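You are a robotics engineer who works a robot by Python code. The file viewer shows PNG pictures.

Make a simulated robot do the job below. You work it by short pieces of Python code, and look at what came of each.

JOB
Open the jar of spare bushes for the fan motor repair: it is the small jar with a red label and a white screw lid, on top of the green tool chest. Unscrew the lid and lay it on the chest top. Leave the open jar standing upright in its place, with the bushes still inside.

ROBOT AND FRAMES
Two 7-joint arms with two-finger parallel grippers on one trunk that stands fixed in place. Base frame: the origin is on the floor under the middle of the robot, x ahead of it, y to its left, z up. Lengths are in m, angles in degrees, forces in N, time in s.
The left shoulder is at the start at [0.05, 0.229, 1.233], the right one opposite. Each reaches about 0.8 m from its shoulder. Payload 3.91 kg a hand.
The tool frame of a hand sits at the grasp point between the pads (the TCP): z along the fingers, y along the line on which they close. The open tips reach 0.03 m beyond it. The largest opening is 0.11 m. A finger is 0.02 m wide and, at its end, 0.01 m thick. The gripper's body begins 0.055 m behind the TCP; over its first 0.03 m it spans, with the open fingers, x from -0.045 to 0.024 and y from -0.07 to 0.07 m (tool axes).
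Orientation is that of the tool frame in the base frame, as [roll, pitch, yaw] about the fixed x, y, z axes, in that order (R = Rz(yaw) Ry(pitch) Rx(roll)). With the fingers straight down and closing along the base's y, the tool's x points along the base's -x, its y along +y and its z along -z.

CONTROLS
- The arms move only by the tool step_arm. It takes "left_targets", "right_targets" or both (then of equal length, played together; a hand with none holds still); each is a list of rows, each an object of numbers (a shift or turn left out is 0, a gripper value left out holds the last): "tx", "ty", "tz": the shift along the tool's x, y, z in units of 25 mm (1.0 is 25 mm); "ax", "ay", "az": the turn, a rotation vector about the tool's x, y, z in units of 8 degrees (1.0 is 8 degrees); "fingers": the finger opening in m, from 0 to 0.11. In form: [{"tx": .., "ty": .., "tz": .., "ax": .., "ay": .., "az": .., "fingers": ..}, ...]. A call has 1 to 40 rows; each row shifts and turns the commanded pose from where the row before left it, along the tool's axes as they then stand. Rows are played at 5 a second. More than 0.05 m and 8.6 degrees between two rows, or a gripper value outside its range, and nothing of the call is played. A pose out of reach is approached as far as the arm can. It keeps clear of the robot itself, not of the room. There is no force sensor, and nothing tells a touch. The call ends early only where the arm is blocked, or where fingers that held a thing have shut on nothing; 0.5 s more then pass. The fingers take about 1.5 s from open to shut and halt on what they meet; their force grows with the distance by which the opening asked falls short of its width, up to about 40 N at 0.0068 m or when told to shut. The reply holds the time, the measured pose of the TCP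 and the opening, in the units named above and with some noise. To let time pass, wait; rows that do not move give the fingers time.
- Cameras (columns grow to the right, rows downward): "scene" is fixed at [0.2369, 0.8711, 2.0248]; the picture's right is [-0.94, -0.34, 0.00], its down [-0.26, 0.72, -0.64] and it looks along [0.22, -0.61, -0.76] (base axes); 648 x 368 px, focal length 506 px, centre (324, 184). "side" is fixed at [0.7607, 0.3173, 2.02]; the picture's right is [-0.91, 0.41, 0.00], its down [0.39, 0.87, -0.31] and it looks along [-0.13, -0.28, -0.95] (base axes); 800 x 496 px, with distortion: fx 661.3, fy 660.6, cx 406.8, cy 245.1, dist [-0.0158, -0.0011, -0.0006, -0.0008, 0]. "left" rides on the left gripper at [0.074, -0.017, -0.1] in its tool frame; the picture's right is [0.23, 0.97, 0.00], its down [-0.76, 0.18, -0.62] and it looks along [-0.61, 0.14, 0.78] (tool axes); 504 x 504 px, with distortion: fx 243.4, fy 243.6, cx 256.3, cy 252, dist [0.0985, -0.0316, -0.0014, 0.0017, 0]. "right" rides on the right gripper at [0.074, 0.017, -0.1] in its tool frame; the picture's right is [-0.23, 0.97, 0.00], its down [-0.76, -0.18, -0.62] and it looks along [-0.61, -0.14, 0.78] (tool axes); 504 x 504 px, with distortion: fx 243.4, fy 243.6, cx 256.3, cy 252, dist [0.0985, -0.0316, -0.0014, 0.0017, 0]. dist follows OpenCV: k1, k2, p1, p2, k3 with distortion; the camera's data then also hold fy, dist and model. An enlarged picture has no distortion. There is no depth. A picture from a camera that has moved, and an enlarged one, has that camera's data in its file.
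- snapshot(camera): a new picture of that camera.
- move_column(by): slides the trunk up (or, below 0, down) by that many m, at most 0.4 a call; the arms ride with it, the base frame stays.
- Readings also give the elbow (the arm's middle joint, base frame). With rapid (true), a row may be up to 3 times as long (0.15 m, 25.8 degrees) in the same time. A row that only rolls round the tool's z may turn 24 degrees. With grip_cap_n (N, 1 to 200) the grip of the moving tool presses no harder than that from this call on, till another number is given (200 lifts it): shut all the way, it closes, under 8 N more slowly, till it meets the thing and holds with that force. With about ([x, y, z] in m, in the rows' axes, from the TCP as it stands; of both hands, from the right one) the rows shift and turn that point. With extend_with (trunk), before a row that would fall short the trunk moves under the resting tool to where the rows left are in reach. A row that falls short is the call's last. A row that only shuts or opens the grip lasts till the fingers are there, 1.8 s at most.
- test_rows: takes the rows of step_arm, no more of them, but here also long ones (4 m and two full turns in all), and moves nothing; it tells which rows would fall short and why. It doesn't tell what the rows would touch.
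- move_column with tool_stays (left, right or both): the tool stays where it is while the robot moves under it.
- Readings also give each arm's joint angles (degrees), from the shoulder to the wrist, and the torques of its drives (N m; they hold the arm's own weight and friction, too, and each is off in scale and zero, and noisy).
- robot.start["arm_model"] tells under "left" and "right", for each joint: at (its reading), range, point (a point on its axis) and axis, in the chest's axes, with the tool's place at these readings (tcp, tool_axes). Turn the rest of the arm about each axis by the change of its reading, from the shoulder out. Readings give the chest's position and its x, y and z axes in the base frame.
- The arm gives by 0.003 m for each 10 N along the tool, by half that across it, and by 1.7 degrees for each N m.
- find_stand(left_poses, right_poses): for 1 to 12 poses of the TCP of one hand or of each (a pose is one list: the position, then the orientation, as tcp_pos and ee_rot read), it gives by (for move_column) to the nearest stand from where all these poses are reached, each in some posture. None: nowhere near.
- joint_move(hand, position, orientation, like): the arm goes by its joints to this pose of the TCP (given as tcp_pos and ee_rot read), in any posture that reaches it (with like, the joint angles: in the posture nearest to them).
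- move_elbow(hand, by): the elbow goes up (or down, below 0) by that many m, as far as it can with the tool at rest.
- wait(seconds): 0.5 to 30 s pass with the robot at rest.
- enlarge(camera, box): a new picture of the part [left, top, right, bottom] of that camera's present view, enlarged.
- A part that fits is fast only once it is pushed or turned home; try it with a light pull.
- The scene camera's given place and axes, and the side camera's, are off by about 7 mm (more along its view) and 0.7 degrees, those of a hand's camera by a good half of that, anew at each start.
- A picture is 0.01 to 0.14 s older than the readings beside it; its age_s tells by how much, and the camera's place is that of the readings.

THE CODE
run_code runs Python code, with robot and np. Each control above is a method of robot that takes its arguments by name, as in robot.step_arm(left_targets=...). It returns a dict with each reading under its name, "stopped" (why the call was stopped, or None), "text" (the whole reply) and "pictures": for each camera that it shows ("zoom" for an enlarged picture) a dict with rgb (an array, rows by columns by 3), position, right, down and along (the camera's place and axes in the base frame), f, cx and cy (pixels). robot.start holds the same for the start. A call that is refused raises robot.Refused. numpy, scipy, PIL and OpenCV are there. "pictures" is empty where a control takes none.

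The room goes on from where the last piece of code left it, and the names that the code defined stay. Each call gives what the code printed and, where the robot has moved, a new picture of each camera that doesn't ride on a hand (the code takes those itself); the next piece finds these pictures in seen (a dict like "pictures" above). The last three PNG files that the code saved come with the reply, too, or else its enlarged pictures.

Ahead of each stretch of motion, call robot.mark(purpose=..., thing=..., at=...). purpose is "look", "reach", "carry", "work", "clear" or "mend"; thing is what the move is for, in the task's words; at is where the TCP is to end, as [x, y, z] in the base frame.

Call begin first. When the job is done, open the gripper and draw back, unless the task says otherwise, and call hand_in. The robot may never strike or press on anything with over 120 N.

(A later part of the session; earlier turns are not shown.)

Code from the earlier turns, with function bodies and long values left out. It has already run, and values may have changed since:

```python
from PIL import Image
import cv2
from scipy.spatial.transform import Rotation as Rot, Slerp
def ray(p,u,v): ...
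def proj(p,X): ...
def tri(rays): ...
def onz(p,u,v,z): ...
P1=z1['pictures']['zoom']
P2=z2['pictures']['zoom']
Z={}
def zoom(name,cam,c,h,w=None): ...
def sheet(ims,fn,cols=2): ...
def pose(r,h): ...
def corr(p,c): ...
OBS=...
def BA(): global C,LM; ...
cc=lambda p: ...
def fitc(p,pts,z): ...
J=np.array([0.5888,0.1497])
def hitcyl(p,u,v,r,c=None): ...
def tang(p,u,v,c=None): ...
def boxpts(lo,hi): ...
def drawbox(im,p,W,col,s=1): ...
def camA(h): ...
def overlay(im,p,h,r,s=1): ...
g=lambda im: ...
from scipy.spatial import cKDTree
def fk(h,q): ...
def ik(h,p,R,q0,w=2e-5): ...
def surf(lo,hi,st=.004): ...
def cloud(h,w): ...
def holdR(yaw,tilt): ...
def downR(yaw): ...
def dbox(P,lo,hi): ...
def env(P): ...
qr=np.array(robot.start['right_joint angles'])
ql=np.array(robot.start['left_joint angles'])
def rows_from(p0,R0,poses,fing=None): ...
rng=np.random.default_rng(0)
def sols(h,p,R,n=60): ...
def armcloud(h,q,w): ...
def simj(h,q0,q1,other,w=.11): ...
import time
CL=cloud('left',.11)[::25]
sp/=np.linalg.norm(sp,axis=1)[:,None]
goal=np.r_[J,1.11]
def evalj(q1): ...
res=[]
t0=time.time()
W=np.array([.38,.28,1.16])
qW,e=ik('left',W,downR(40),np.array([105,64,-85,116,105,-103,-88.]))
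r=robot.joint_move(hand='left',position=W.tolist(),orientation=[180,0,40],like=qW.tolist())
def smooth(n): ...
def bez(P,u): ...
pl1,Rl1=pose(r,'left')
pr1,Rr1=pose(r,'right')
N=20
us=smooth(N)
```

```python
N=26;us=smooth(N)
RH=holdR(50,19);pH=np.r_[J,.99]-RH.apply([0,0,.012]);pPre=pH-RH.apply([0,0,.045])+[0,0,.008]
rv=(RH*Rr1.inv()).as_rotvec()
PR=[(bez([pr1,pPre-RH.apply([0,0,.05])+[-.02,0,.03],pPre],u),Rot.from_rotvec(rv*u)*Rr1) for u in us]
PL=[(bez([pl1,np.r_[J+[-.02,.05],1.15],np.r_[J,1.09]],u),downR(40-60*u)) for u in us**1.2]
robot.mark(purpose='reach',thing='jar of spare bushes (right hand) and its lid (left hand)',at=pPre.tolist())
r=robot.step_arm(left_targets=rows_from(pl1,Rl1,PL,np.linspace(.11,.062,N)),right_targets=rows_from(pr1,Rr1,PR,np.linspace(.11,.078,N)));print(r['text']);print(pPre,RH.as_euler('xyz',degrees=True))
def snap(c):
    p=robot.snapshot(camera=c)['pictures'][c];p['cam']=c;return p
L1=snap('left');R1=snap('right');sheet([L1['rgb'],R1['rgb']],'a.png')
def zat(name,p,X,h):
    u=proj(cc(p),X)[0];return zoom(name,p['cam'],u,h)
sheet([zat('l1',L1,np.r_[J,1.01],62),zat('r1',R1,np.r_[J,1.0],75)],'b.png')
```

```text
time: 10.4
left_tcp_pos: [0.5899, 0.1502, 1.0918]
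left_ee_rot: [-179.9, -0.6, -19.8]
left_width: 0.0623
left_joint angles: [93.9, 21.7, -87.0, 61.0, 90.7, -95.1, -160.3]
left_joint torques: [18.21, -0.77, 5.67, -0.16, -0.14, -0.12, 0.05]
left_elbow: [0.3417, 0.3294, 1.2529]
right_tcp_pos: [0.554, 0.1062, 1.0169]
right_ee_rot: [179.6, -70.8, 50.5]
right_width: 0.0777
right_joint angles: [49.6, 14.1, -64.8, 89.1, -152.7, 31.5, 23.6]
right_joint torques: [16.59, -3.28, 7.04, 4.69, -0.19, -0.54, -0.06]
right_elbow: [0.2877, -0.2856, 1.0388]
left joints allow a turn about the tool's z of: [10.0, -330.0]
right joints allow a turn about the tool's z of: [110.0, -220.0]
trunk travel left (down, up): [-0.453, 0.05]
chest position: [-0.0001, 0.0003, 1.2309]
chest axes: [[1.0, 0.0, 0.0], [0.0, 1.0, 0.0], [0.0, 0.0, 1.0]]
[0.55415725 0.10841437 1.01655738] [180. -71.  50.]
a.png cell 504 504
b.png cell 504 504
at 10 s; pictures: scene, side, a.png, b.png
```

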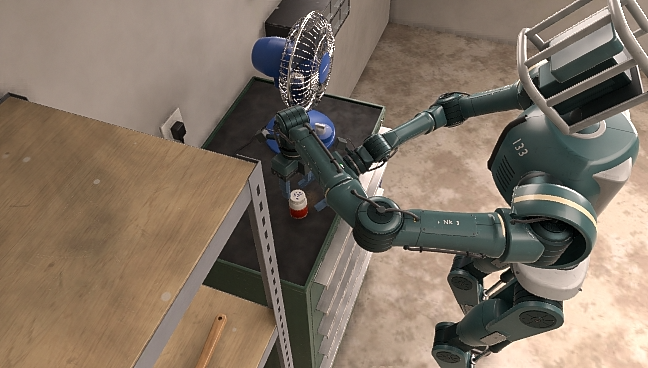

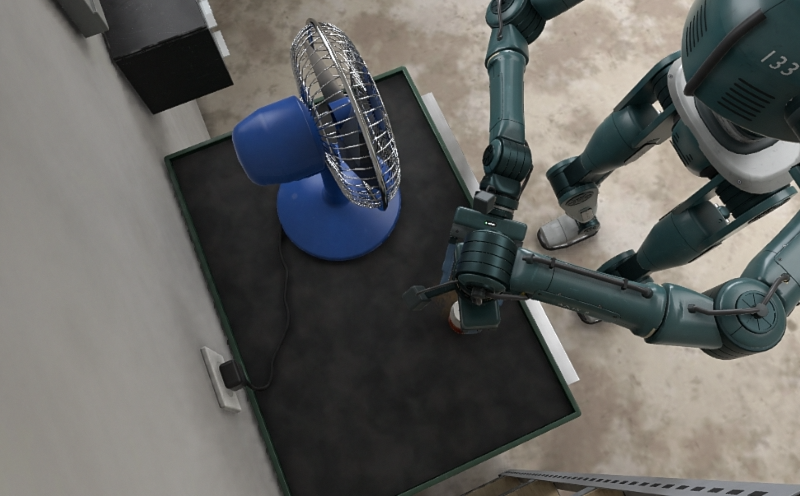

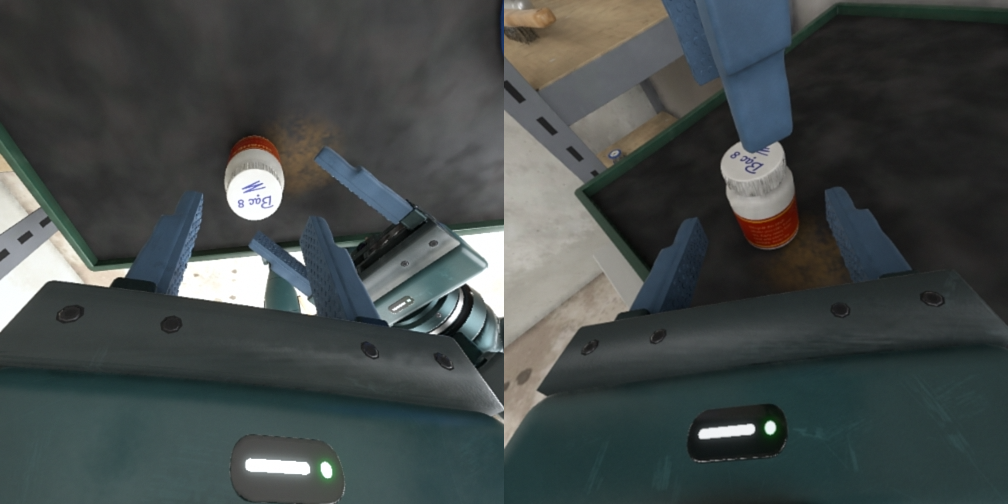

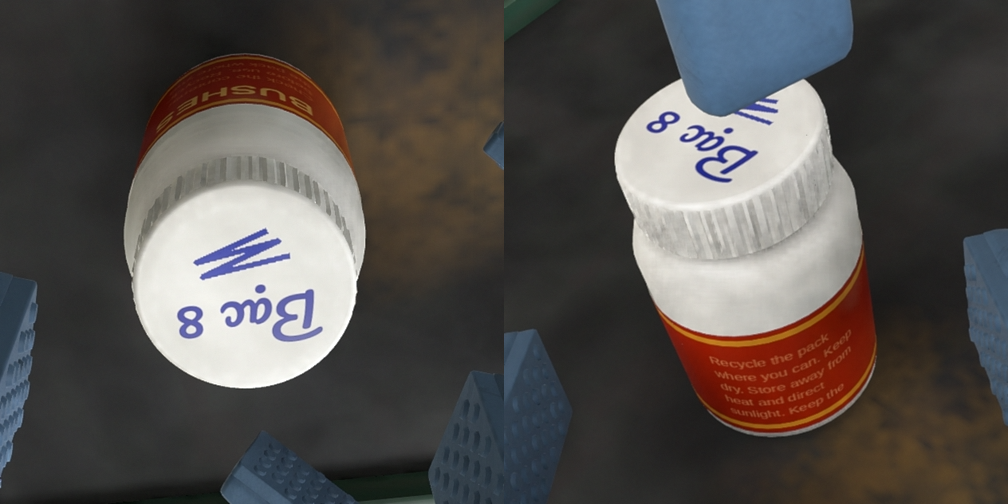

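```python
OBS=[o for o in OBS if not(o[0]=='dot' and o[1] is P2)]
OBS+=[('dot',Z['l1'],262,289,3),('8',Z['l1'],190,322,3),('dot',Z['r1'],729-504,130,3),('8',Z['r1'],661-504,123,3),('dot',Z['cjar'],313,111.5,2),('8',Z['cjar'],311,144.5,2),('FLt',L1,94,266,1.5)]
BA()
zt=LM['dot'][2]
f1=fitc(Z['l1'],[(135,290),(247,387),(356,290),(246,183),(166,355),(327,355)],zt-.0005)
f2=fitc(Z['r1'],[(616-504,160),(700-504,209),(775-504,188),(827-504,125),(645-504,103)],zt-.0005)
f3=fitc(P1,[(410,142),(328,220),(410,297),(492,222),(353,165),(468,165)],zt);print(f1,f2,f3)
J=(f1[:2]+f2[:2])/2
print('tang',tang(Z['l1'],138,168),tang(Z['l1'],354,170),tang(Z['r1'],666-504,345),tang(Z['r1'],870-504,300))
print('l: bottom',hitcyl(Z['l1'],246,54,.0233),'lid bottom',hitcyl(Z['l1'],246,156,.0203),'top',hitcyl(Z['l1'],246,181,.0203))
print('r: bottom',hitcyl(Z['r1'],800-504,434,.0233),'lid bottom',hitcyl(Z['r1'],750-504,255,.0203),'top',hitcyl(Z['r1'],738-504,205,.0203))
print('c: bottom',hitcyl(Z['cjar'],323,298.5,.0233),'lid bottom',hitcyl(Z['cjar'],315,189,.0203),'top',hitcyl(Z['cjar'],314,167,.0203))
print(L1['position'],Z['l1']['position'],R1['position'],Z['r1']['position'])
```

```text
cost 12.728492094845807 104 1.7015939461148286
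side [-0.4  1.6 11.1] [ 0.12 -0.12 -0.52]
scene [-1.9 -1.8  4.2] [-0.23 -0.78 -0.16]
left [-0.  -2.9  2.1] [0.13 0.13 0.2 ]
right [-1.4  1.1 -3.5] [ 0.08 -0.09  0.14]
8 [0.5848 0.161  1.0301] [0.0004 0.0004 0.0006]
FLt [0.4927 0.3517 0.968 ] [0.0006 0.0006 0.0012]
FRb [ 0.4958 -0.307   0.961 ] [0.0014 0.0029 0.0039]
FRt [ 0.4941 -0.3102  0.968 ] [0.0011 0.0016 0.0014]
dot [0.5896 0.1479 1.03  ] [0.0004 0.0004 0.0006]
hL [0.4513 0.3107 0.9266] [0.0007 0.0008 0.0022]
hR [ 0.4529 -0.2686  0.927 ] [0.0012 0.002  0.0026]
[0.5893 0.1508 0.0192] [0.5886 0.1498 0.0194] [0.5884 0.1506 0.0195]
tang (0.0238, 0.9866) (-0.0227, 0.9859) (-0.0252, 0.985) (0.022, 0.9783)
l: bottom 0.9612178447400311 lid bottom 1.0190041611185063 top 1.0313290525697325
r: bottom 0.9632996891701008 lid bottom 1.0179493614660338 top 1.0293671121303984
c: bottom 0.961302829779616 lid bottom 1.0179930135653201 top 1.0296784529583378
[0.663  0.1415 1.1943] [0.663  0.1415 1.1943] [0.522  0.0445 1.1183] [0.522  0.0445 1.1183]
at 10 s; pictures: none, as the robot has not moved
```

```python
J=np.array([.5890,.1505])
def line(p0,R0,p1,R1,n):
    rv=(R1*R0.inv()).as_rotvec();return [(p0+(p1-p0)*u,Rot.from_rotvec(rv*u)*R0) for u in smooth(n)]
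pH=np.r_[J+[.0002,-.0006],.9895]-RH.apply([0,0,.012]);pG=np.r_[J,1.0497]
a=pose(r,'left');b=pose(r,'right');N=8
robot.mark(purpose='reach',thing='jar of spare bushes (right hand) and its lid (left hand)',at=pH.tolist())
r=robot.step_arm(left_targets=rows_from(*a,line(*a,pG,downR(-20),N),np.linspace(.062,.054,N)),right_targets=rows_from(*b,line(*b,pH,RH,N),np.linspace(.078,.062,N)));print(r['text']);print(pH,pG)
L2=snap('left');R2=snap('right');sheet([L2['rgb'],R2['rgb']],'a.png')
sheet([zat('l2',L2,np.r_[J,1.015],90),zat('r2',R2,np.r_[J,1.005],115)],'b.png')
Image.fromarray(zoom('c2','scene',(312,190),36,63)).resize((1296,736),Image.LANCZOS).save('c.png')
```

```text
time: 12.6
left_tcp_pos: [0.5883, 0.1503, 1.0491]
left_ee_rot: [-179.9, 0.2, -20.3]
left_width: 0.0531
left_joint angles: [89.6, 21.9, -87.9, 61.6, 88.7, -91.8, -160.6]
left_joint torques: [18.86, 0.16, 5.66, 0.03, -0.14, -0.15, -0.02]
left_elbow: [0.3479, 0.3271, 1.2309]
right_tcp_pos: [0.5827, 0.1438, 0.9926]
right_ee_rot: [-179.3, -71.1, 49.2]
right_width: 0.0625
right_joint angles: [51.8, 6.2, -67.4, 74.3, -151.9, 24.3, 22.2]
right_joint torques: [16.67, -5.41, 7.07, 5.2, -0.17, -0.5, 0.03]
right_elbow: [0.2949, -0.2415, 1.0505]
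left joints allow a turn about the tool's z of: [10.0, -330.0]
right joints allow a turn about the tool's z of: [120.0, -220.0]
trunk travel left (down, up): [-0.453, 0.05]
chest position: [-0.0004, -0.0002, 1.2345]
chest axes: [[1.0, 0.0, 0.0], [0.0, 1.0, 0.0], [0.0, 0.0, 1.0]]
[0.58190679 0.14120829 0.99340682] [0.589  0.1505 1.0497]
a.png cell 504 504
b.png cell 504 504
at 13 s; pictures: scene, side, a.png, b.png, c.png
```

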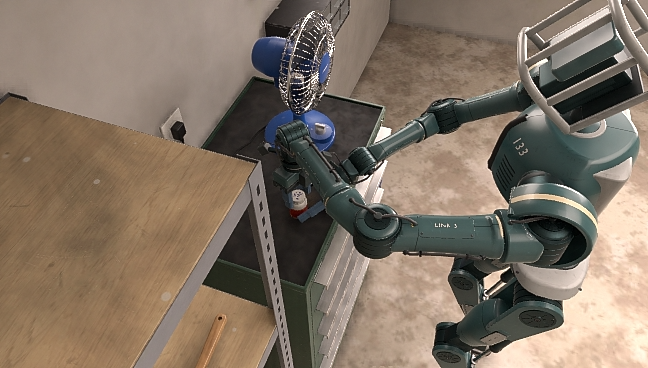

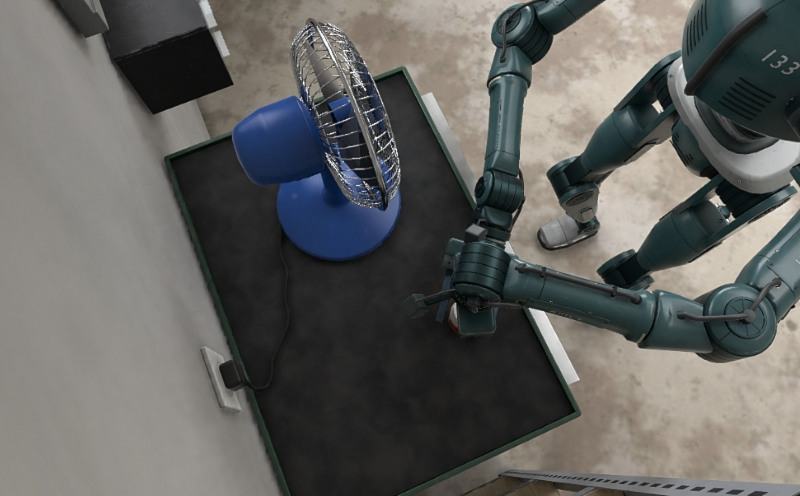

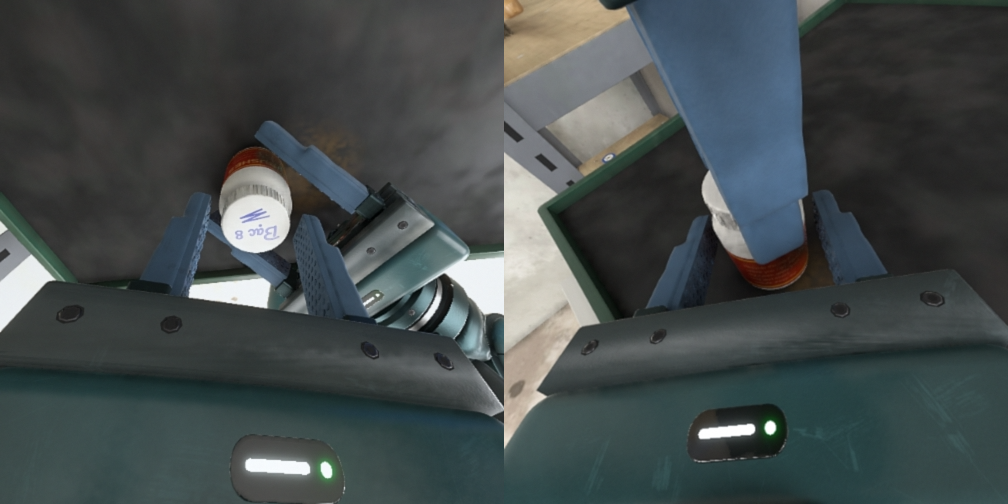

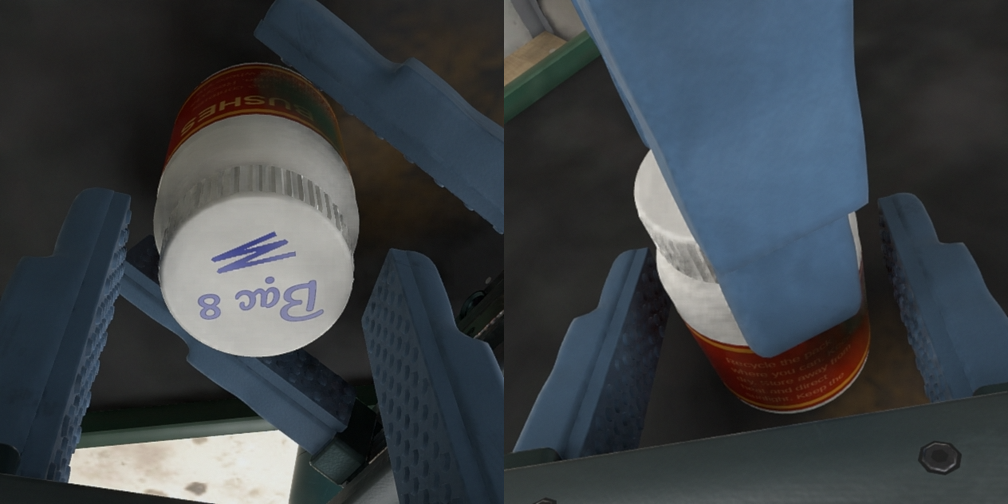

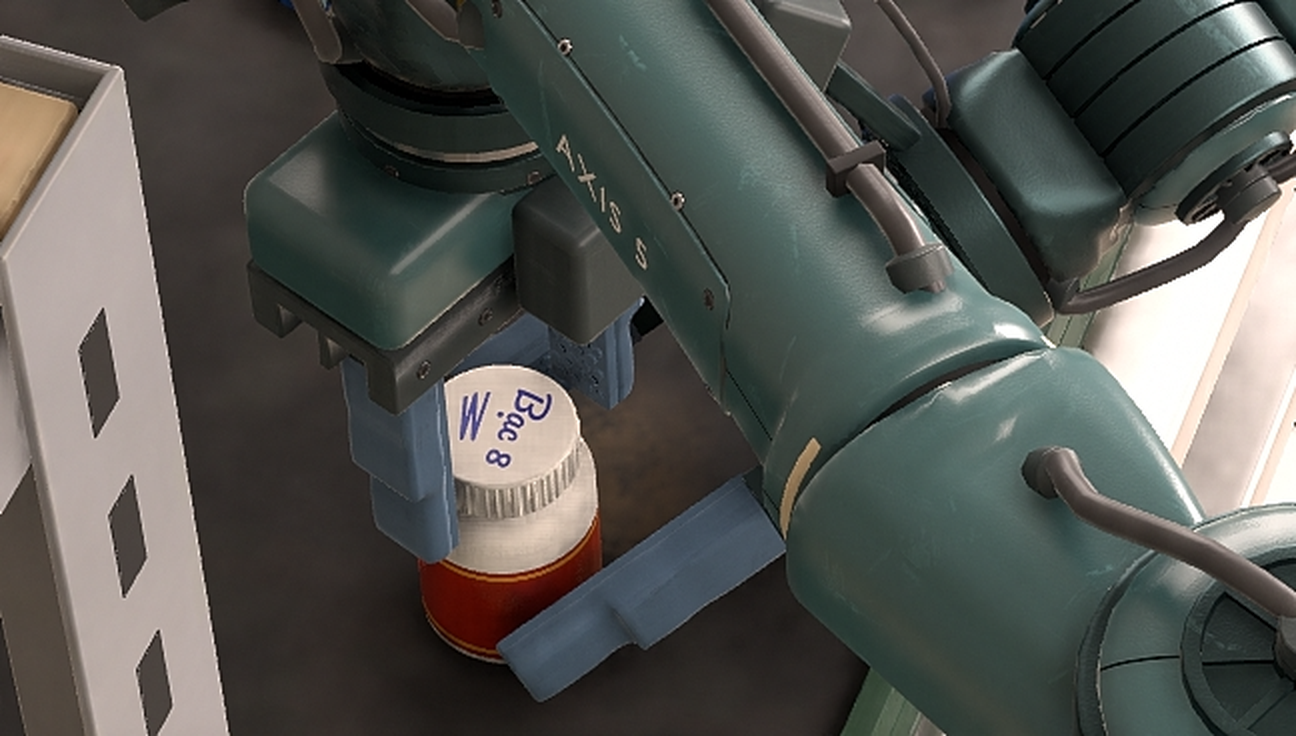

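```python
f=fitc(Z['l2'],[(160,272),(258,356),(354,272),(256,197),(190,332),(326,332)],zt-.0005);print(f)
print('dot',tri([ray(cc(Z['l2']),269,282),ray(cc(Z['r1']),225,130)]),onz(cc(Z['l2']),269,282,zt))
print('tang',tang(Z['l2'],164,168),tang(Z['l2'],345,160),tang(Z['r2'],695-504,338),tang(Z['r2'],866-504,300))
a=pose(r,'left');b=pose(r,'right')
print('lid in left tool',a[1].inv().apply(np.r_[f[:2],1.024]-a[0]),'jar in right tool',b[1].inv().apply(np.r_[J,.989]-b[0]))
H=b[0]+b[1].apply(cloud('right',.046));T=cKDTree(H);U=cloud('left',.04)
print(env(H),[(y,round(T.query(a[0]+downR(y).apply(U))[0].min(),3),round(env(a[0]+downR(y).apply(U))['fan'],3)) for y in range(-20,320,20)])
```

```text
[0.5895 0.1496 0.0188]
dot (array([0.58943266, 0.14750994, 1.03006382]), [0.0004, 0.0004]) [0.58971187 0.14721842 1.02999379]
tang (0.0226, 0.989) (-0.0233, 0.9839) (-0.0228, 0.989) (0.0224, 0.9794)
lid in left tool [0.00145593 0.000284   0.02509461] jar in right tool [-0.00042962  0.00051157  0.00985361]
{'mat': np.float64(0.00838852211199892), 'rim': np.float64(0.014035896409839557), 'fan': np.float64(0.07539150861163621), 'post': np.float64(0.2557520872190021)} [(-20, np.float64(0.01), np.float64(0.07)), (0, np.float64(0.01), np.float64(0.071)), (20, np.float64(0.01), np.float64(0.071)), (40, np.float64(0.012), np.float64(0.07)), (60, np.float64(0.012), np.float64(0.071)), (80, np.float64(0.009), np.float64(0.071)), (100, np.float64(0.01), np.float64(0.071)), (120, np.float64(0.009), np.float64(0.071)), (140, np.float64(0.012), np.float64(0.071)), (160, np.float64(0.01), np.float64(0.07)), (180, np.float64(0.01), np.float64(0.071)), (200, np.float64(0.01), np.float64(0.071)), (220, np.float64(0.012), np.float64(0.07)), (240, np.float64(0.012), np.float64(0.048)), (260, np.float64(0.009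), np.float64(0.027)), (280, np.float64(0.01), np.float64(0.029)), (300, np.float64(0.009), np.float64(0.044))]
at 13 s; pictures: none, as the robot has not moved
```

```python
robot.mark(purpose='reach',thing='jar of spare bushes',at=b[0].tolist())
r=robot.step_arm(right_targets=[{'fingers':0.0}]);print(r['stopped'],r['right_width'],r['right_tcp_pos'])
robot.mark(purpose='reach',thing='white screw lid',at=a[0].tolist())
r=robot.step_arm(left_targets=[{'fingers':0.0}]);print(r['text']);rg=r
def look(tag):
    L=snap('left');R=snap('right')
    return [zoom('l'+tag,'left',(255,205),85),zoom('r'+tag,'right',(255,225),100),cv2.resize(zoom('c'+tag,'scene',(300,202),26,46)[:,140:508],(504,504))]
i0=look('3')
if .035<r['left_width']<.043 and .04<r['right_width']<.05:
    robot.mark(purpose='work',thing='white screw lid',at=r['left_tcp_pos'])
    r=robot.step_arm(left_targets=[{'az':-d/8,'tz':-.003*d/360/.025} for d in(3,5,7,8,8,8,8,8,5)],about=[.001,0,0]);print(r['text'])
    sheet(i0+look('4'),'a.png',3)
```

```text
None 0.0444 [0.5826, 0.1438, 0.9926]
time: 14.5
left_tcp_pos: [0.5887, 0.1505, 1.0495]
left_ee_rot: [-180.0, 0.4, -20.3]
left_width: 0.0378
left_joint angles: [89.6, 21.7, -87.9, 61.1, 88.8, -92.0, -160.9]
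left_joint torques: [18.3, 0.0, 5.68, 0.16, -0.15, -0.03, 0.05]
left_elbow: [0.3463, 0.3254, 1.2313]
right_tcp_pos: [0.5826, 0.1438, 0.9927]
right_ee_rot: [-178.9, -71.0, 48.9]
right_width: 0.0444
right_joint angles: [51.9, 6.2, -67.4, 74.4, -151.6, 24.4, 22.2]
right_joint torques: [17.12, -5.25, 6.93, 5.09, -0.39, -0.6, -0.03]
right_elbow: [0.2972, -0.2437, 1.0481]
left joints allow a turn about the tool's z of: [10.0, -330.0]
trunk travel left (down, up): [-0.453, 0.05]
chest position: [-0.0004, -0.0002, 1.2345]
chest axes: [[1.0, 0.0, 0.0], [0.0, 1.0, 0.0], [0.0, 0.0, 1.0]]
time: 16.7
left_tcp_pos: [0.5888, 0.1501, 1.0508]
left_ee_rot: [-179.6, 0.1, 40.1]
left_width: 0.0378
left_joint angles: [89.0, 21.7, -86.7, 61.4, 87.8, -92.5, -100.4]
left_joint torques: [17.52, -1.0, 6.26, 0.83, 0.26, -0.04, 0.04]
left_elbow: [0.3462, 0.3258, 1.2319]
right_tcp_pos: [0.5819, 0.1417, 0.9937]
right_ee_rot: [-179.0, -71.3, 48.9]
right_width: 0.0444
right_joint angles: [51.7, 6.3, -67.3, 74.5, -151.9, 24.1, 22.2]
right_joint torques: [17.19, -6.61, 6.55, 5.16, -0.31, -0.64, -0.02]
right_elbow: [0.2974, -0.2456, 1.0469]
left joints allow a turn about the tool's z of: [70.0, -270.0]
trunk travel left (down, up): [-0.453, 0.05]
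chest position: [-0.0004, -0.0002, 1.2347]
chest axes: [[1.0, 0.0, 0.0], [0.0, 1.0, 0.0], [0.0, 0.0, 1.0]]
a.png cell 504 504
at 17 s; pictures: scene, side, a.png
```

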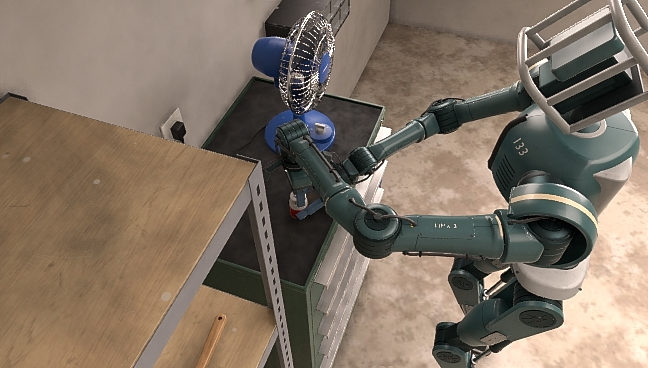

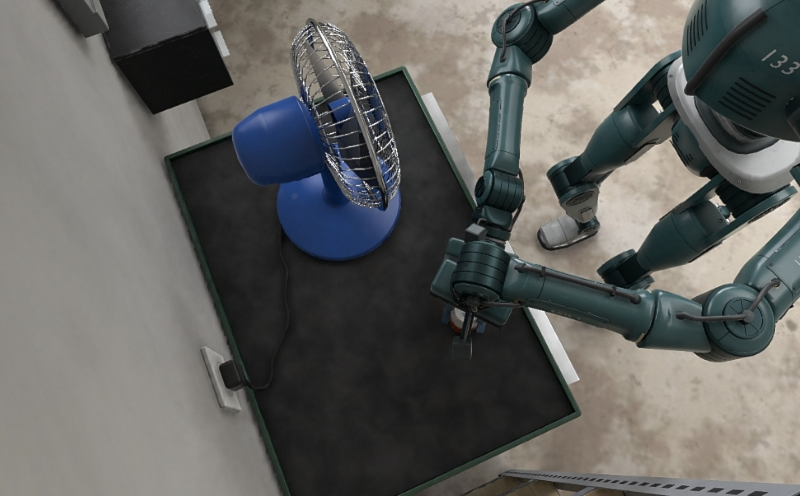

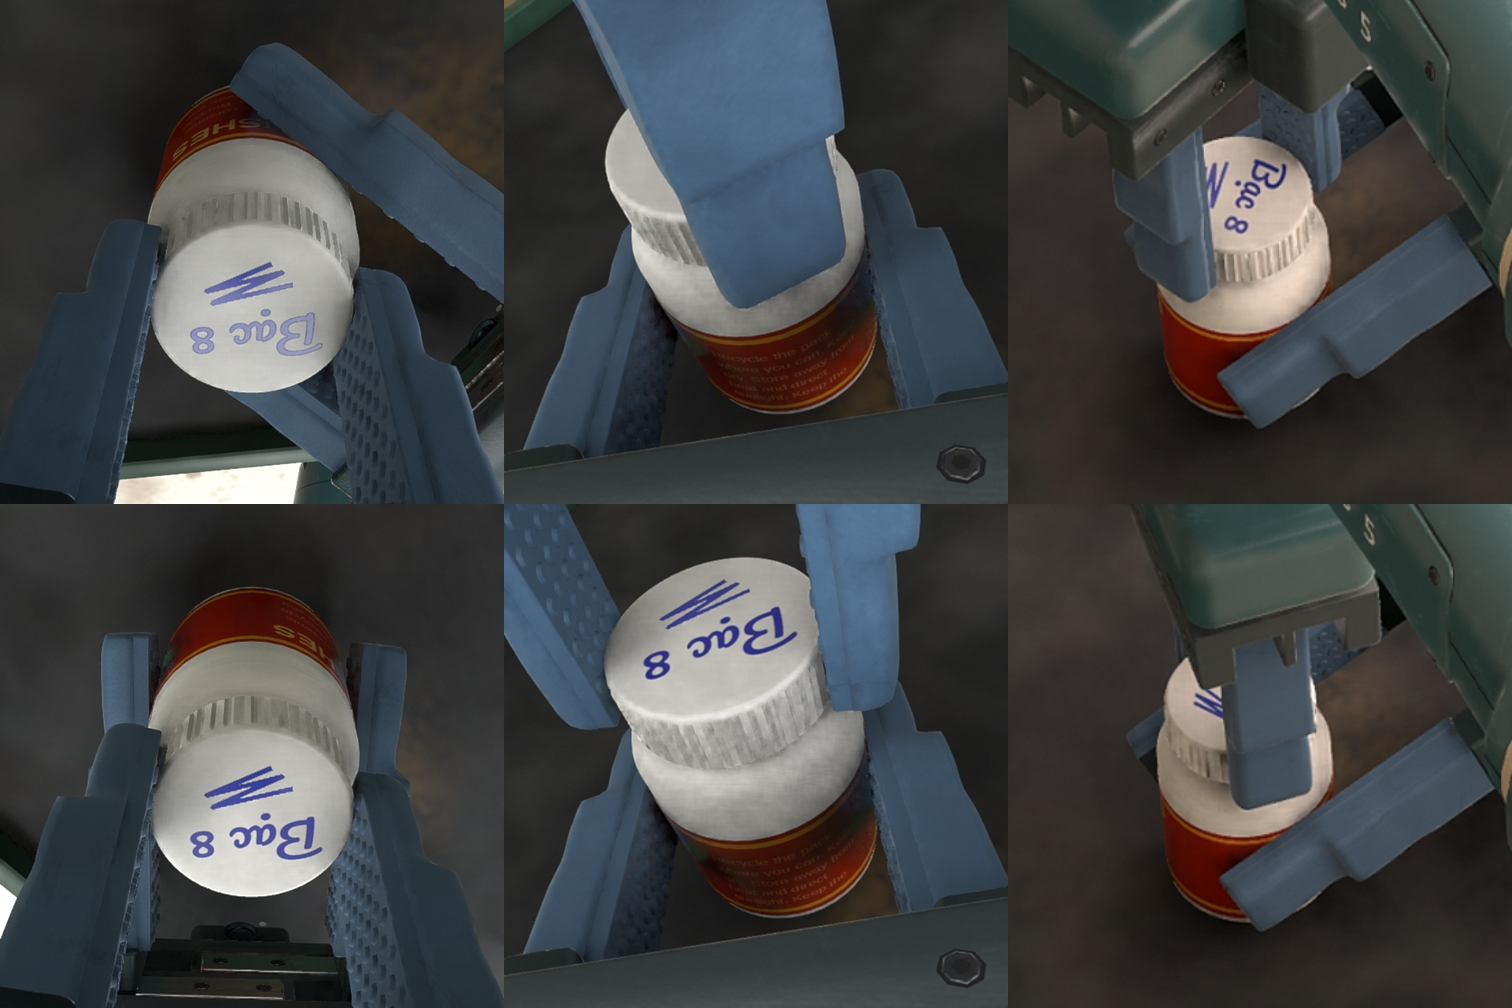

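```python
r4=r
ds=[5,10]+[14.7]*16+[10,5];print(sum(ds))
robot.mark(purpose='work',thing='white screw lid',at=[.589,.1505,1.053])
r=robot.step_arm(left_targets=[{'az':-d/8,'tz':-.003*d/360/.025} for d in ds],about=[.001,0,0]);print(r['text']);r5=r
sheet(look('5'),'a.png',3)
```

```text
265.20000000000005
time: 21.0
left_tcp_pos: [0.5883, 0.1501, 1.0535]
left_ee_rot: [179.9, 0.4, -55.0]
left_width: 0.0378
left_joint angles: [88.2, 21.6, -84.5, 61.0, 86.2, -93.8, 164.3]
left_joint torques: [17.85, -1.69, 5.91, 0.2, 0.22, 0.11, 0.06]
left_elbow: [0.3459, 0.322, 1.2267]
right_tcp_pos: [0.5824, 0.1418, 0.9938]
right_ee_rot: [-178.5, -71.0, 48.5]
right_width: 0.0444
right_joint angles: [51.6, 6.1, -66.9, 74.4, -151.2, 24.5, 21.4]
right_joint torques: [17.69, -5.75, 6.0, 5.94, -0.09, -0.53, -0.07]
right_elbow: [0.2997, -0.2423, 1.0479]
left joints allow a turn about the tool's z of: [330.0, 0.0]
trunk travel left (down, up): [-0.453, 0.05]
chest position: [-0.0004, -0.0003, 1.2346]
chest axes: [[1.0, 0.0, 0.0], [0.0, 1.0, 0.0001], [0.0, -0.0001, 1.0]]
a.png cell 504 504
at 21 s; pictures: scene, side, a.png
```

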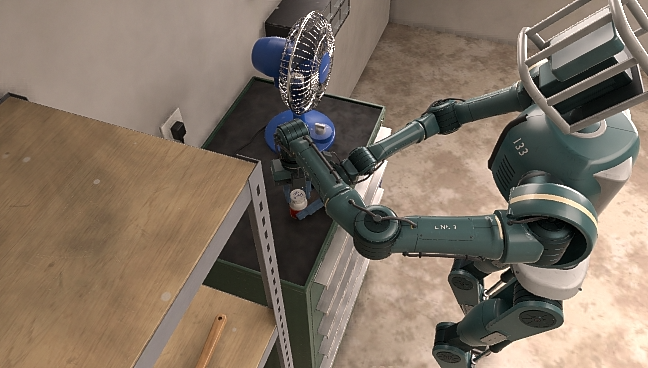

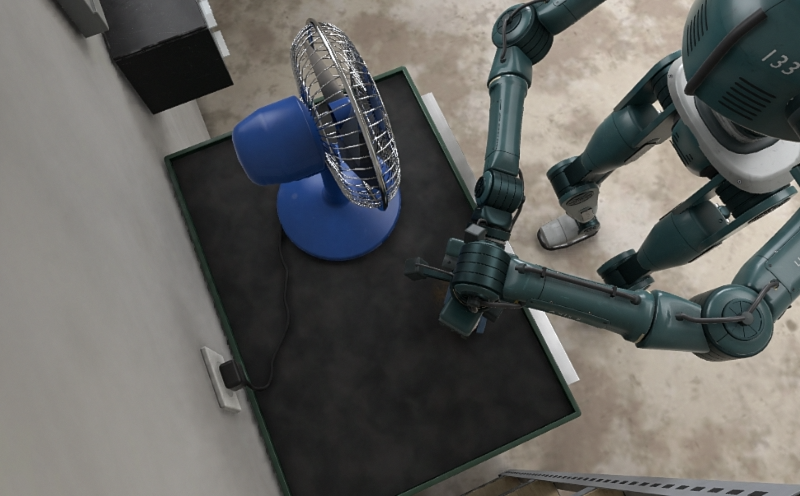

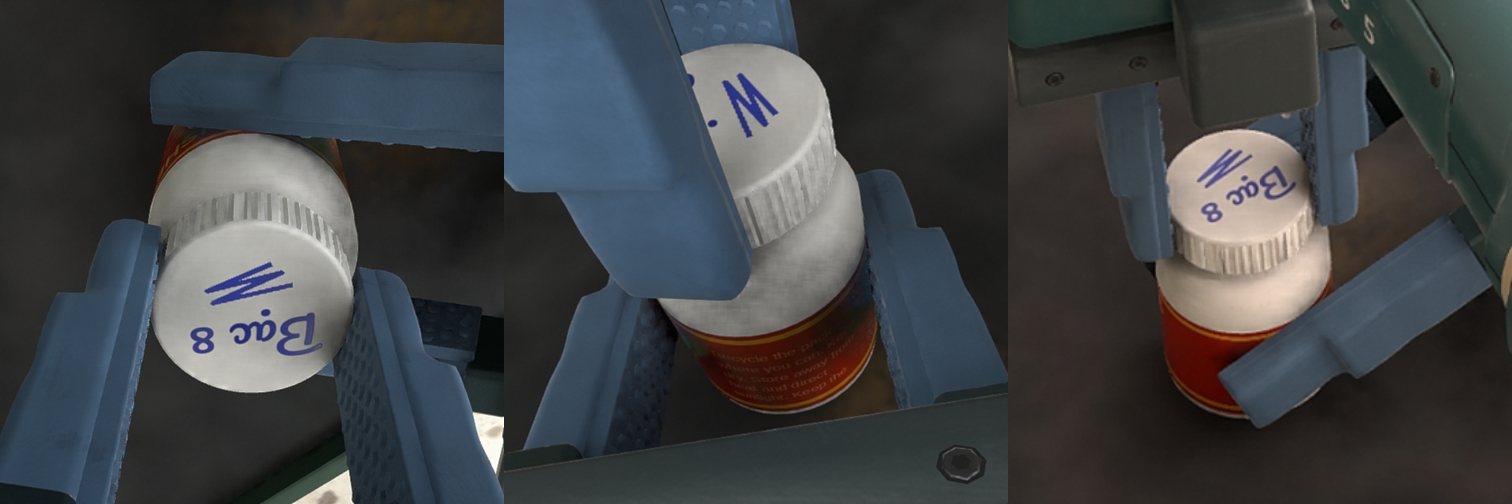

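```python
i5=[Z['l5']['rgb'],Z['r5']['rgb'],cv2.resize(Z['c5']['rgb'][:,140:508],(504,504))]
robot.mark(purpose='work',thing='white screw lid',at=[.589,.1505,1.0575])
r=robot.step_arm(left_targets=[{'tz':-.002/.025}]*2);print(r['text']);r6=r
sheet(i5+look('6'),'a.png',3)
```

```text
time: 21.7
left_tcp_pos: [0.5886, 0.1521, 1.0541]
left_ee_rot: [179.9, 0.4, -55.1]
left_width: 0.0378
left_joint angles: [88.9, 21.6, -85.5, 61.1, 87.1, -93.5, 164.2]
left_joint torques: [20.5, -1.08, 7.12, 0.08, 0.09, -0.05, -0.04]
left_elbow: [0.3446, 0.3226, 1.2298]
right_tcp_pos: [0.5827, 0.1431, 0.9933]
right_ee_rot: [-178.5, -71.1, 48.5]
right_width: 0.0444
right_joint angles: [51.6, 6.1, -66.8, 74.5, -151.4, 24.7, 21.5]
right_joint torques: [15.75, -5.81, 5.31, 4.78, -0.24, -0.23, -0.12]
right_elbow: [0.2997, -0.2423, 1.0479]
left joints allow a turn about the tool's z of: [330.0, 0.0]
trunk travel left (down, up): [-0.453, 0.05]
chest position: [-0.0004, -0.0002, 1.2346]
chest axes: [[1.0, 0.0, -0.0001], [0.0, 1.0, 0.0], [0.0001, 0.0, 1.0]]
a.png cell 504 504
at 22 s; pictures: scene, side, a.png
```

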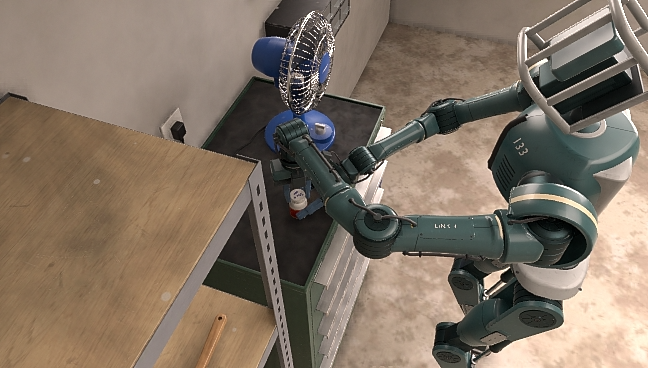

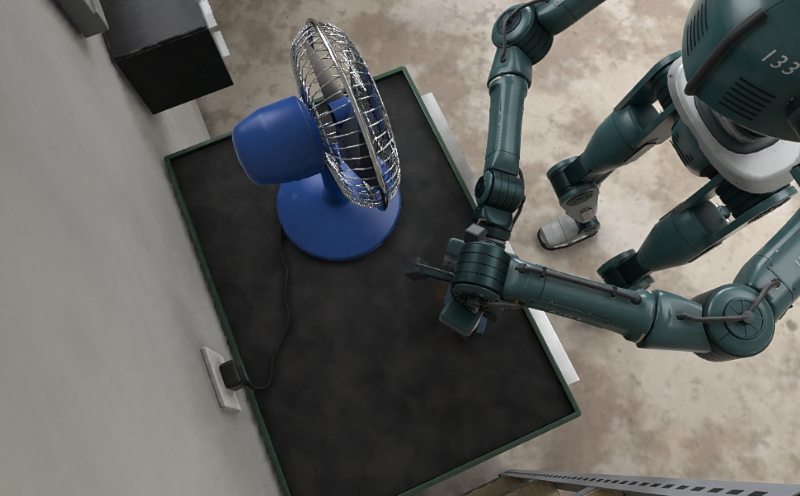

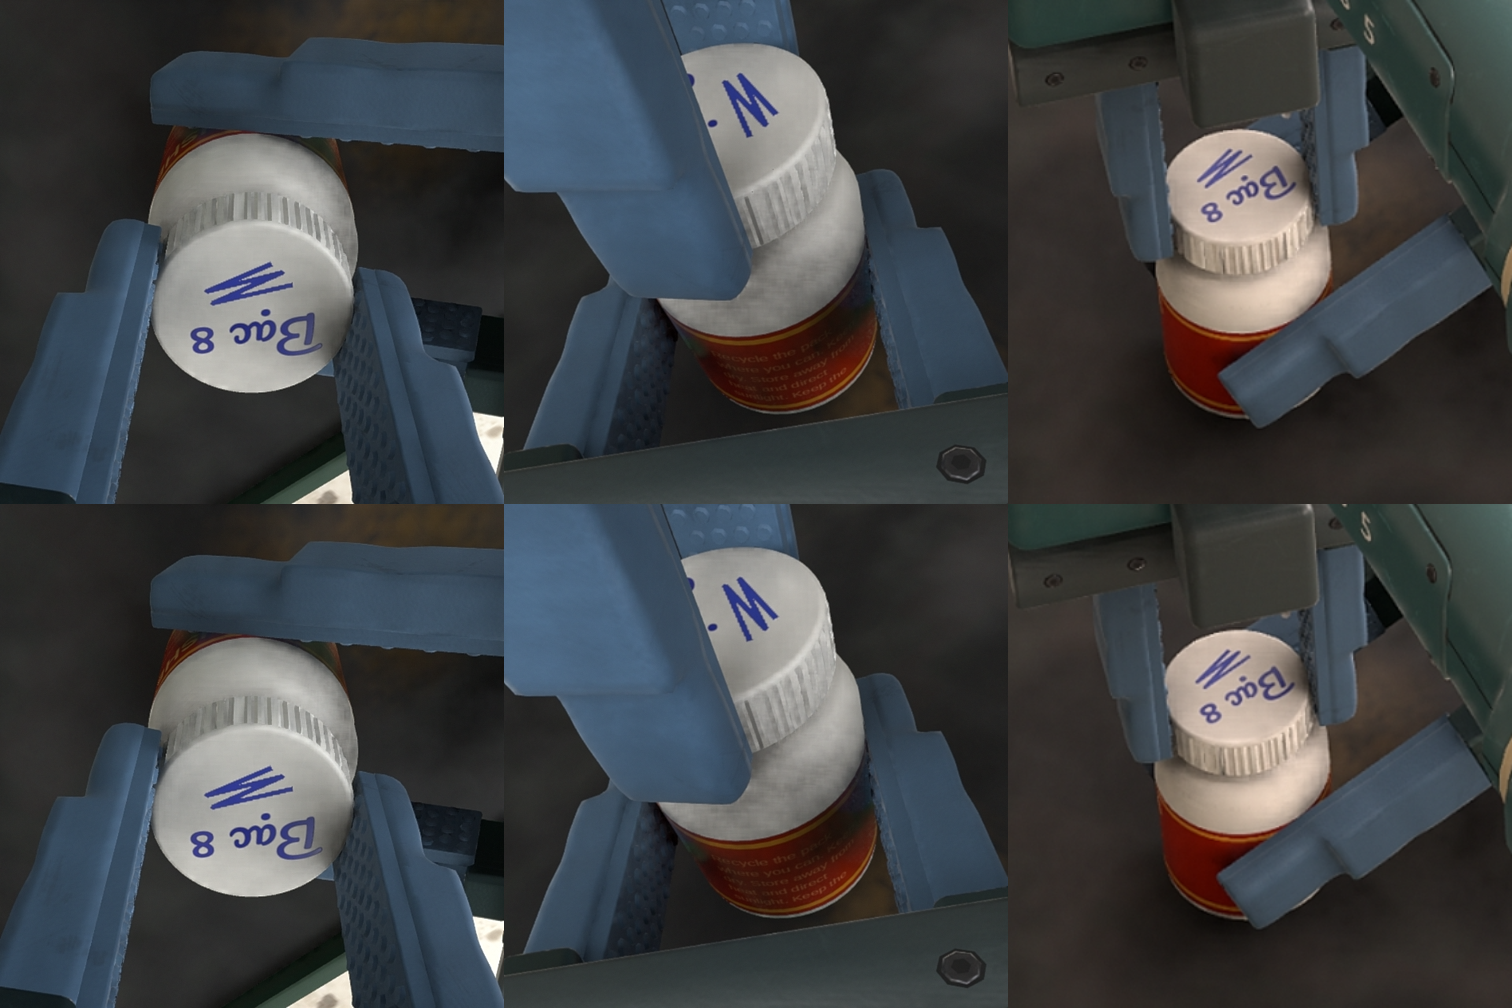

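```python
robot.mark(purpose='reach',thing='white screw lid',at=[.589,.1505,1.053])
ds=[6,14]+[22]*13+[14,5];print(sum(ds))
rows=[{'tz':.004/.025},{'fingers':.053}]+[{'az':d/8} for d in ds]
r=robot.step_arm(left_targets=rows,about=[.001,0,0]);print(r['text'])
sheet(look('7'),'a.png',3)
```

```text
325
time: 26.1
left_tcp_pos: [0.5875, 0.1499, 1.0523]
left_ee_rot: [180.0, 0.3, -20.3]
left_width: 0.0528
left_joint angles: [89.1, 21.8, -86.3, 61.4, 87.8, -92.9, -160.7]
left_joint torques: [17.87, 0.0, 5.9, 0.38, -0.2, -0.18, -0.04]
left_elbow: [0.3441, 0.3263, 1.23]
right_tcp_pos: [0.582, 0.1429, 0.9935]
right_ee_rot: [-179.2, -71.2, 49.1]
right_width: 0.0444
right_joint angles: [51.5, 6.1, -66.8, 74.4, -151.7, 24.5, 21.4]
right_joint torques: [17.59, -5.49, 6.66, 5.31, -0.19, -0.6, -0.02]
right_elbow: [0.2978, -0.2437, 1.0452]
left joints allow a turn about the tool's z of: [10.0, -330.0]
trunk travel left (down, up): [-0.453, 0.05]
chest position: [-0.0003, -0.0002, 1.2346]
chest axes: [[1.0, 0.0, -0.0001], [0.0, 1.0, 0.0], [0.0001, 0.0, 1.0]]
a.png cell 504 504
at 26 s; pictures: scene, side, a.png
```

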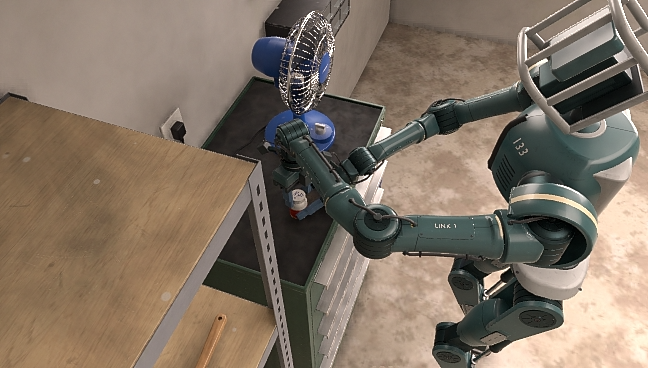

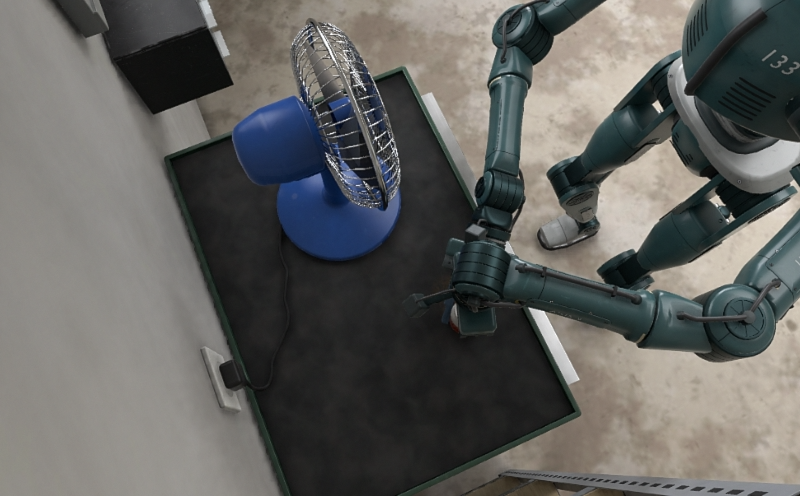

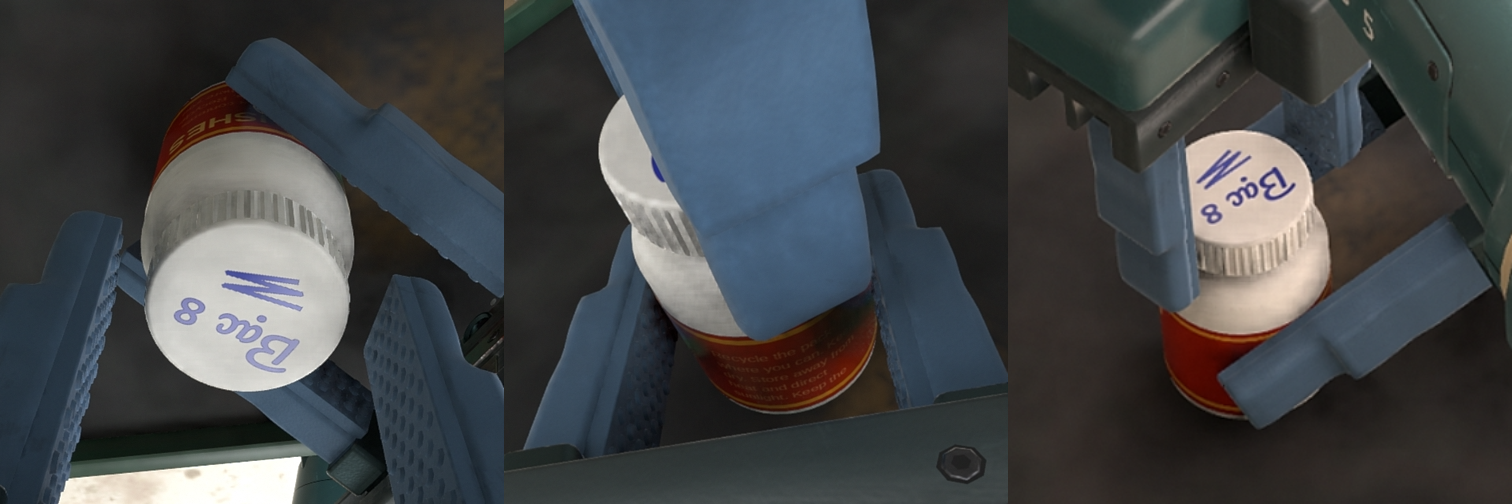

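```python
robot.mark(purpose='reach',thing='white screw lid',at=[.5885,.1505,1.0528])
r=robot.step_arm(left_targets=[{'tx':.0004/.025,'ty':-.0009/.025,'tz':-.0005/.025,'fingers':.046},{'fingers':0.0}]);print(r['stopped'],r['left_tcp_pos'],r['left_width'],r['left_joint torques'])
i8=look('8');r8=r
ds=[5,10]+[15]*11+[10,5];print(sum(ds))
robot.mark(purpose='work',thing='white screw lid',at=[.5885,.1505,1.057])
r=robot.step_arm(left_targets=[{'az':-d/8,'tz':-.0045*d/sum(ds)/.025} for d in ds],about=[.001,0,0]);print(r['text']);r9=r
sheet(i8+look('9'),'a.png',3)
```

```text
None [0.5889, 0.1515, 1.052] 0.0375 [17.48, 0.03, 5.7, 0.03, -0.14, -0.08, -0.02]
195
time: 30.6
left_tcp_pos: [0.5905, 0.1508, 1.0563]
left_ee_rot: [-179.9, -0.5, 175.0]
left_width: 0.0375
left_joint angles: [89.1, 21.4, -85.3, 60.4, 87.4, -93.6, 33.9]
left_joint torques: [18.04, -0.22, 5.83, 0.36, -0.29, 0.2, 0.03]
left_elbow: [0.3456, 0.324, 1.2299]
right_tcp_pos: [0.5822, 0.1429, 0.9936]
right_ee_rot: [-179.0, -71.0, 49.0]
right_width: 0.0444
right_joint angles: [51.5, 6.0, -66.8, 74.3, -151.5, 24.5, 21.3]
right_joint torques: [16.66, -5.9, 6.22, 5.96, -0.26, -0.65, -0.03]
right_elbow: [0.2971, -0.2455, 1.0474]
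left joints allow a turn about the tool's z of: [200.0, -130.0]
trunk travel left (down, up): [-0.453, 0.05]
chest position: [0.0, 0.0002, 1.2337]
chest axes: [[1.0, 0.0, -0.0001], [0.0, 1.0, 0.0], [0.0001, 0.0, 1.0]]
a.png cell 504 504
at 31 s; pictures: scene, side, a.png
```

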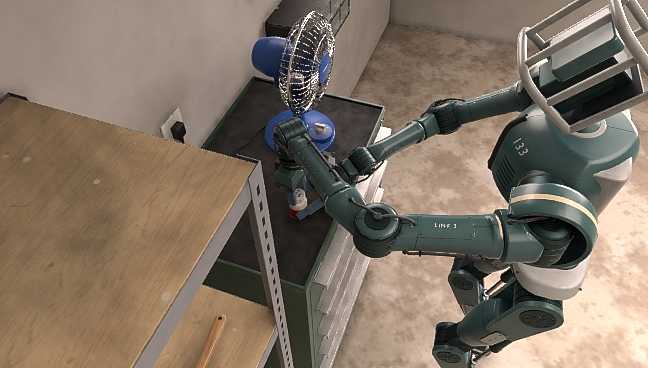

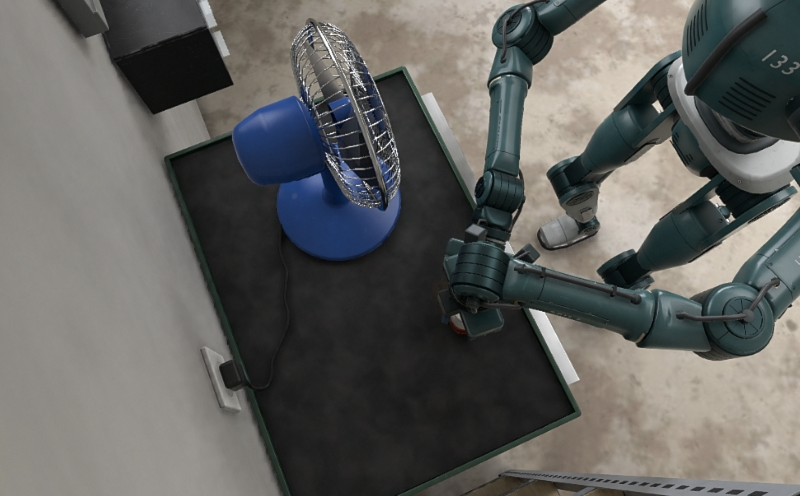

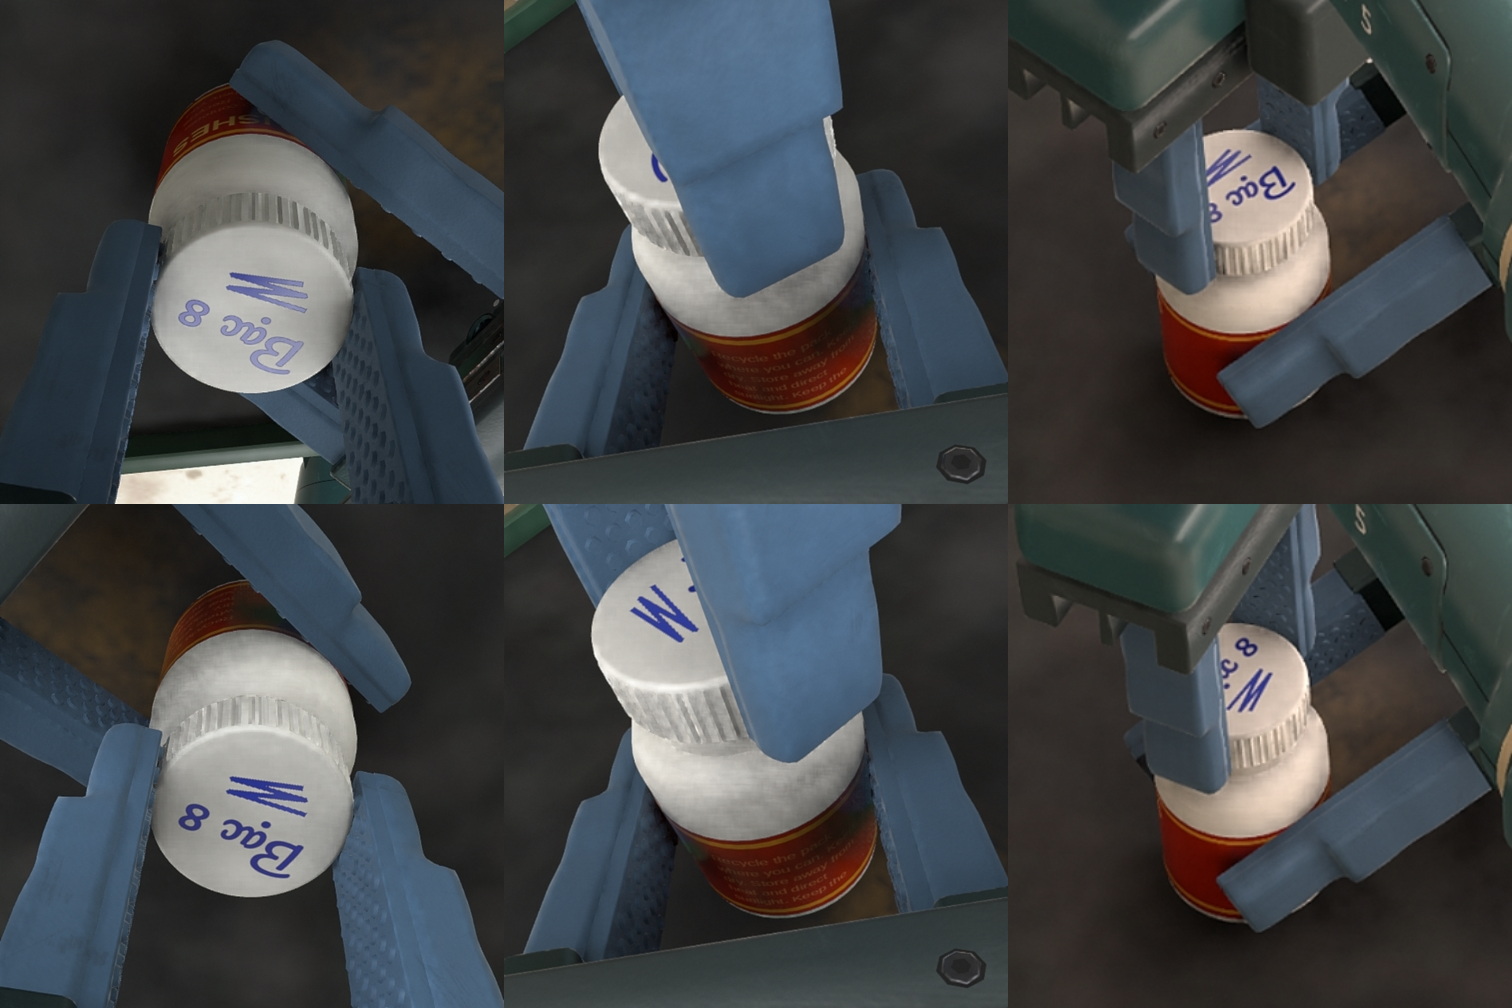

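```python
robot.mark(purpose='carry',thing='white screw lid',at=[.5905,.1508,1.063])
r=robot.step_arm(left_targets=[{'tz':-.003/.025},{'tz':-.004/.025}]);print(r['text'])
sheet(look('10'),'a.png',3)
```

```text
time: 31.3
left_tcp_pos: [0.5913, 0.1506, 1.0647]
left_ee_rot: [-180.0, -0.3, 174.9]
left_width: 0.0375
left_joint angles: [89.8, 21.4, -86.0, 60.2, 88.1, -93.5, 33.7]
left_joint torques: [18.8, -0.79, 5.61, -0.35, -0.04, -0.2, -0.02]
left_elbow: [0.3465, 0.3242, 1.2355]
right_tcp_pos: [0.5817, 0.1431, 0.9935]
right_ee_rot: [-179.1, -71.1, 49.2]
right_width: 0.0444
right_joint angles: [51.2, 5.9, -66.9, 74.0, -151.8, 24.1, 21.3]
right_joint torques: [17.91, -4.98, 6.73, 5.49, -0.11, -0.59, 0.01]
right_elbow: [0.2977, -0.2455, 1.049]
left joints allow a turn about the tool's z of: [200.0, -130.0]
trunk travel left (down, up): [-0.453, 0.05]
chest position: [-0.0001, -0.0003, 1.2364]
chest axes: [[1.0, 0.0, 0.0], [0.0, 1.0, 0.0], [0.0, 0.0, 1.0]]
a.png cell 504 504
at 31 s; pictures: scene, side, a.png
```

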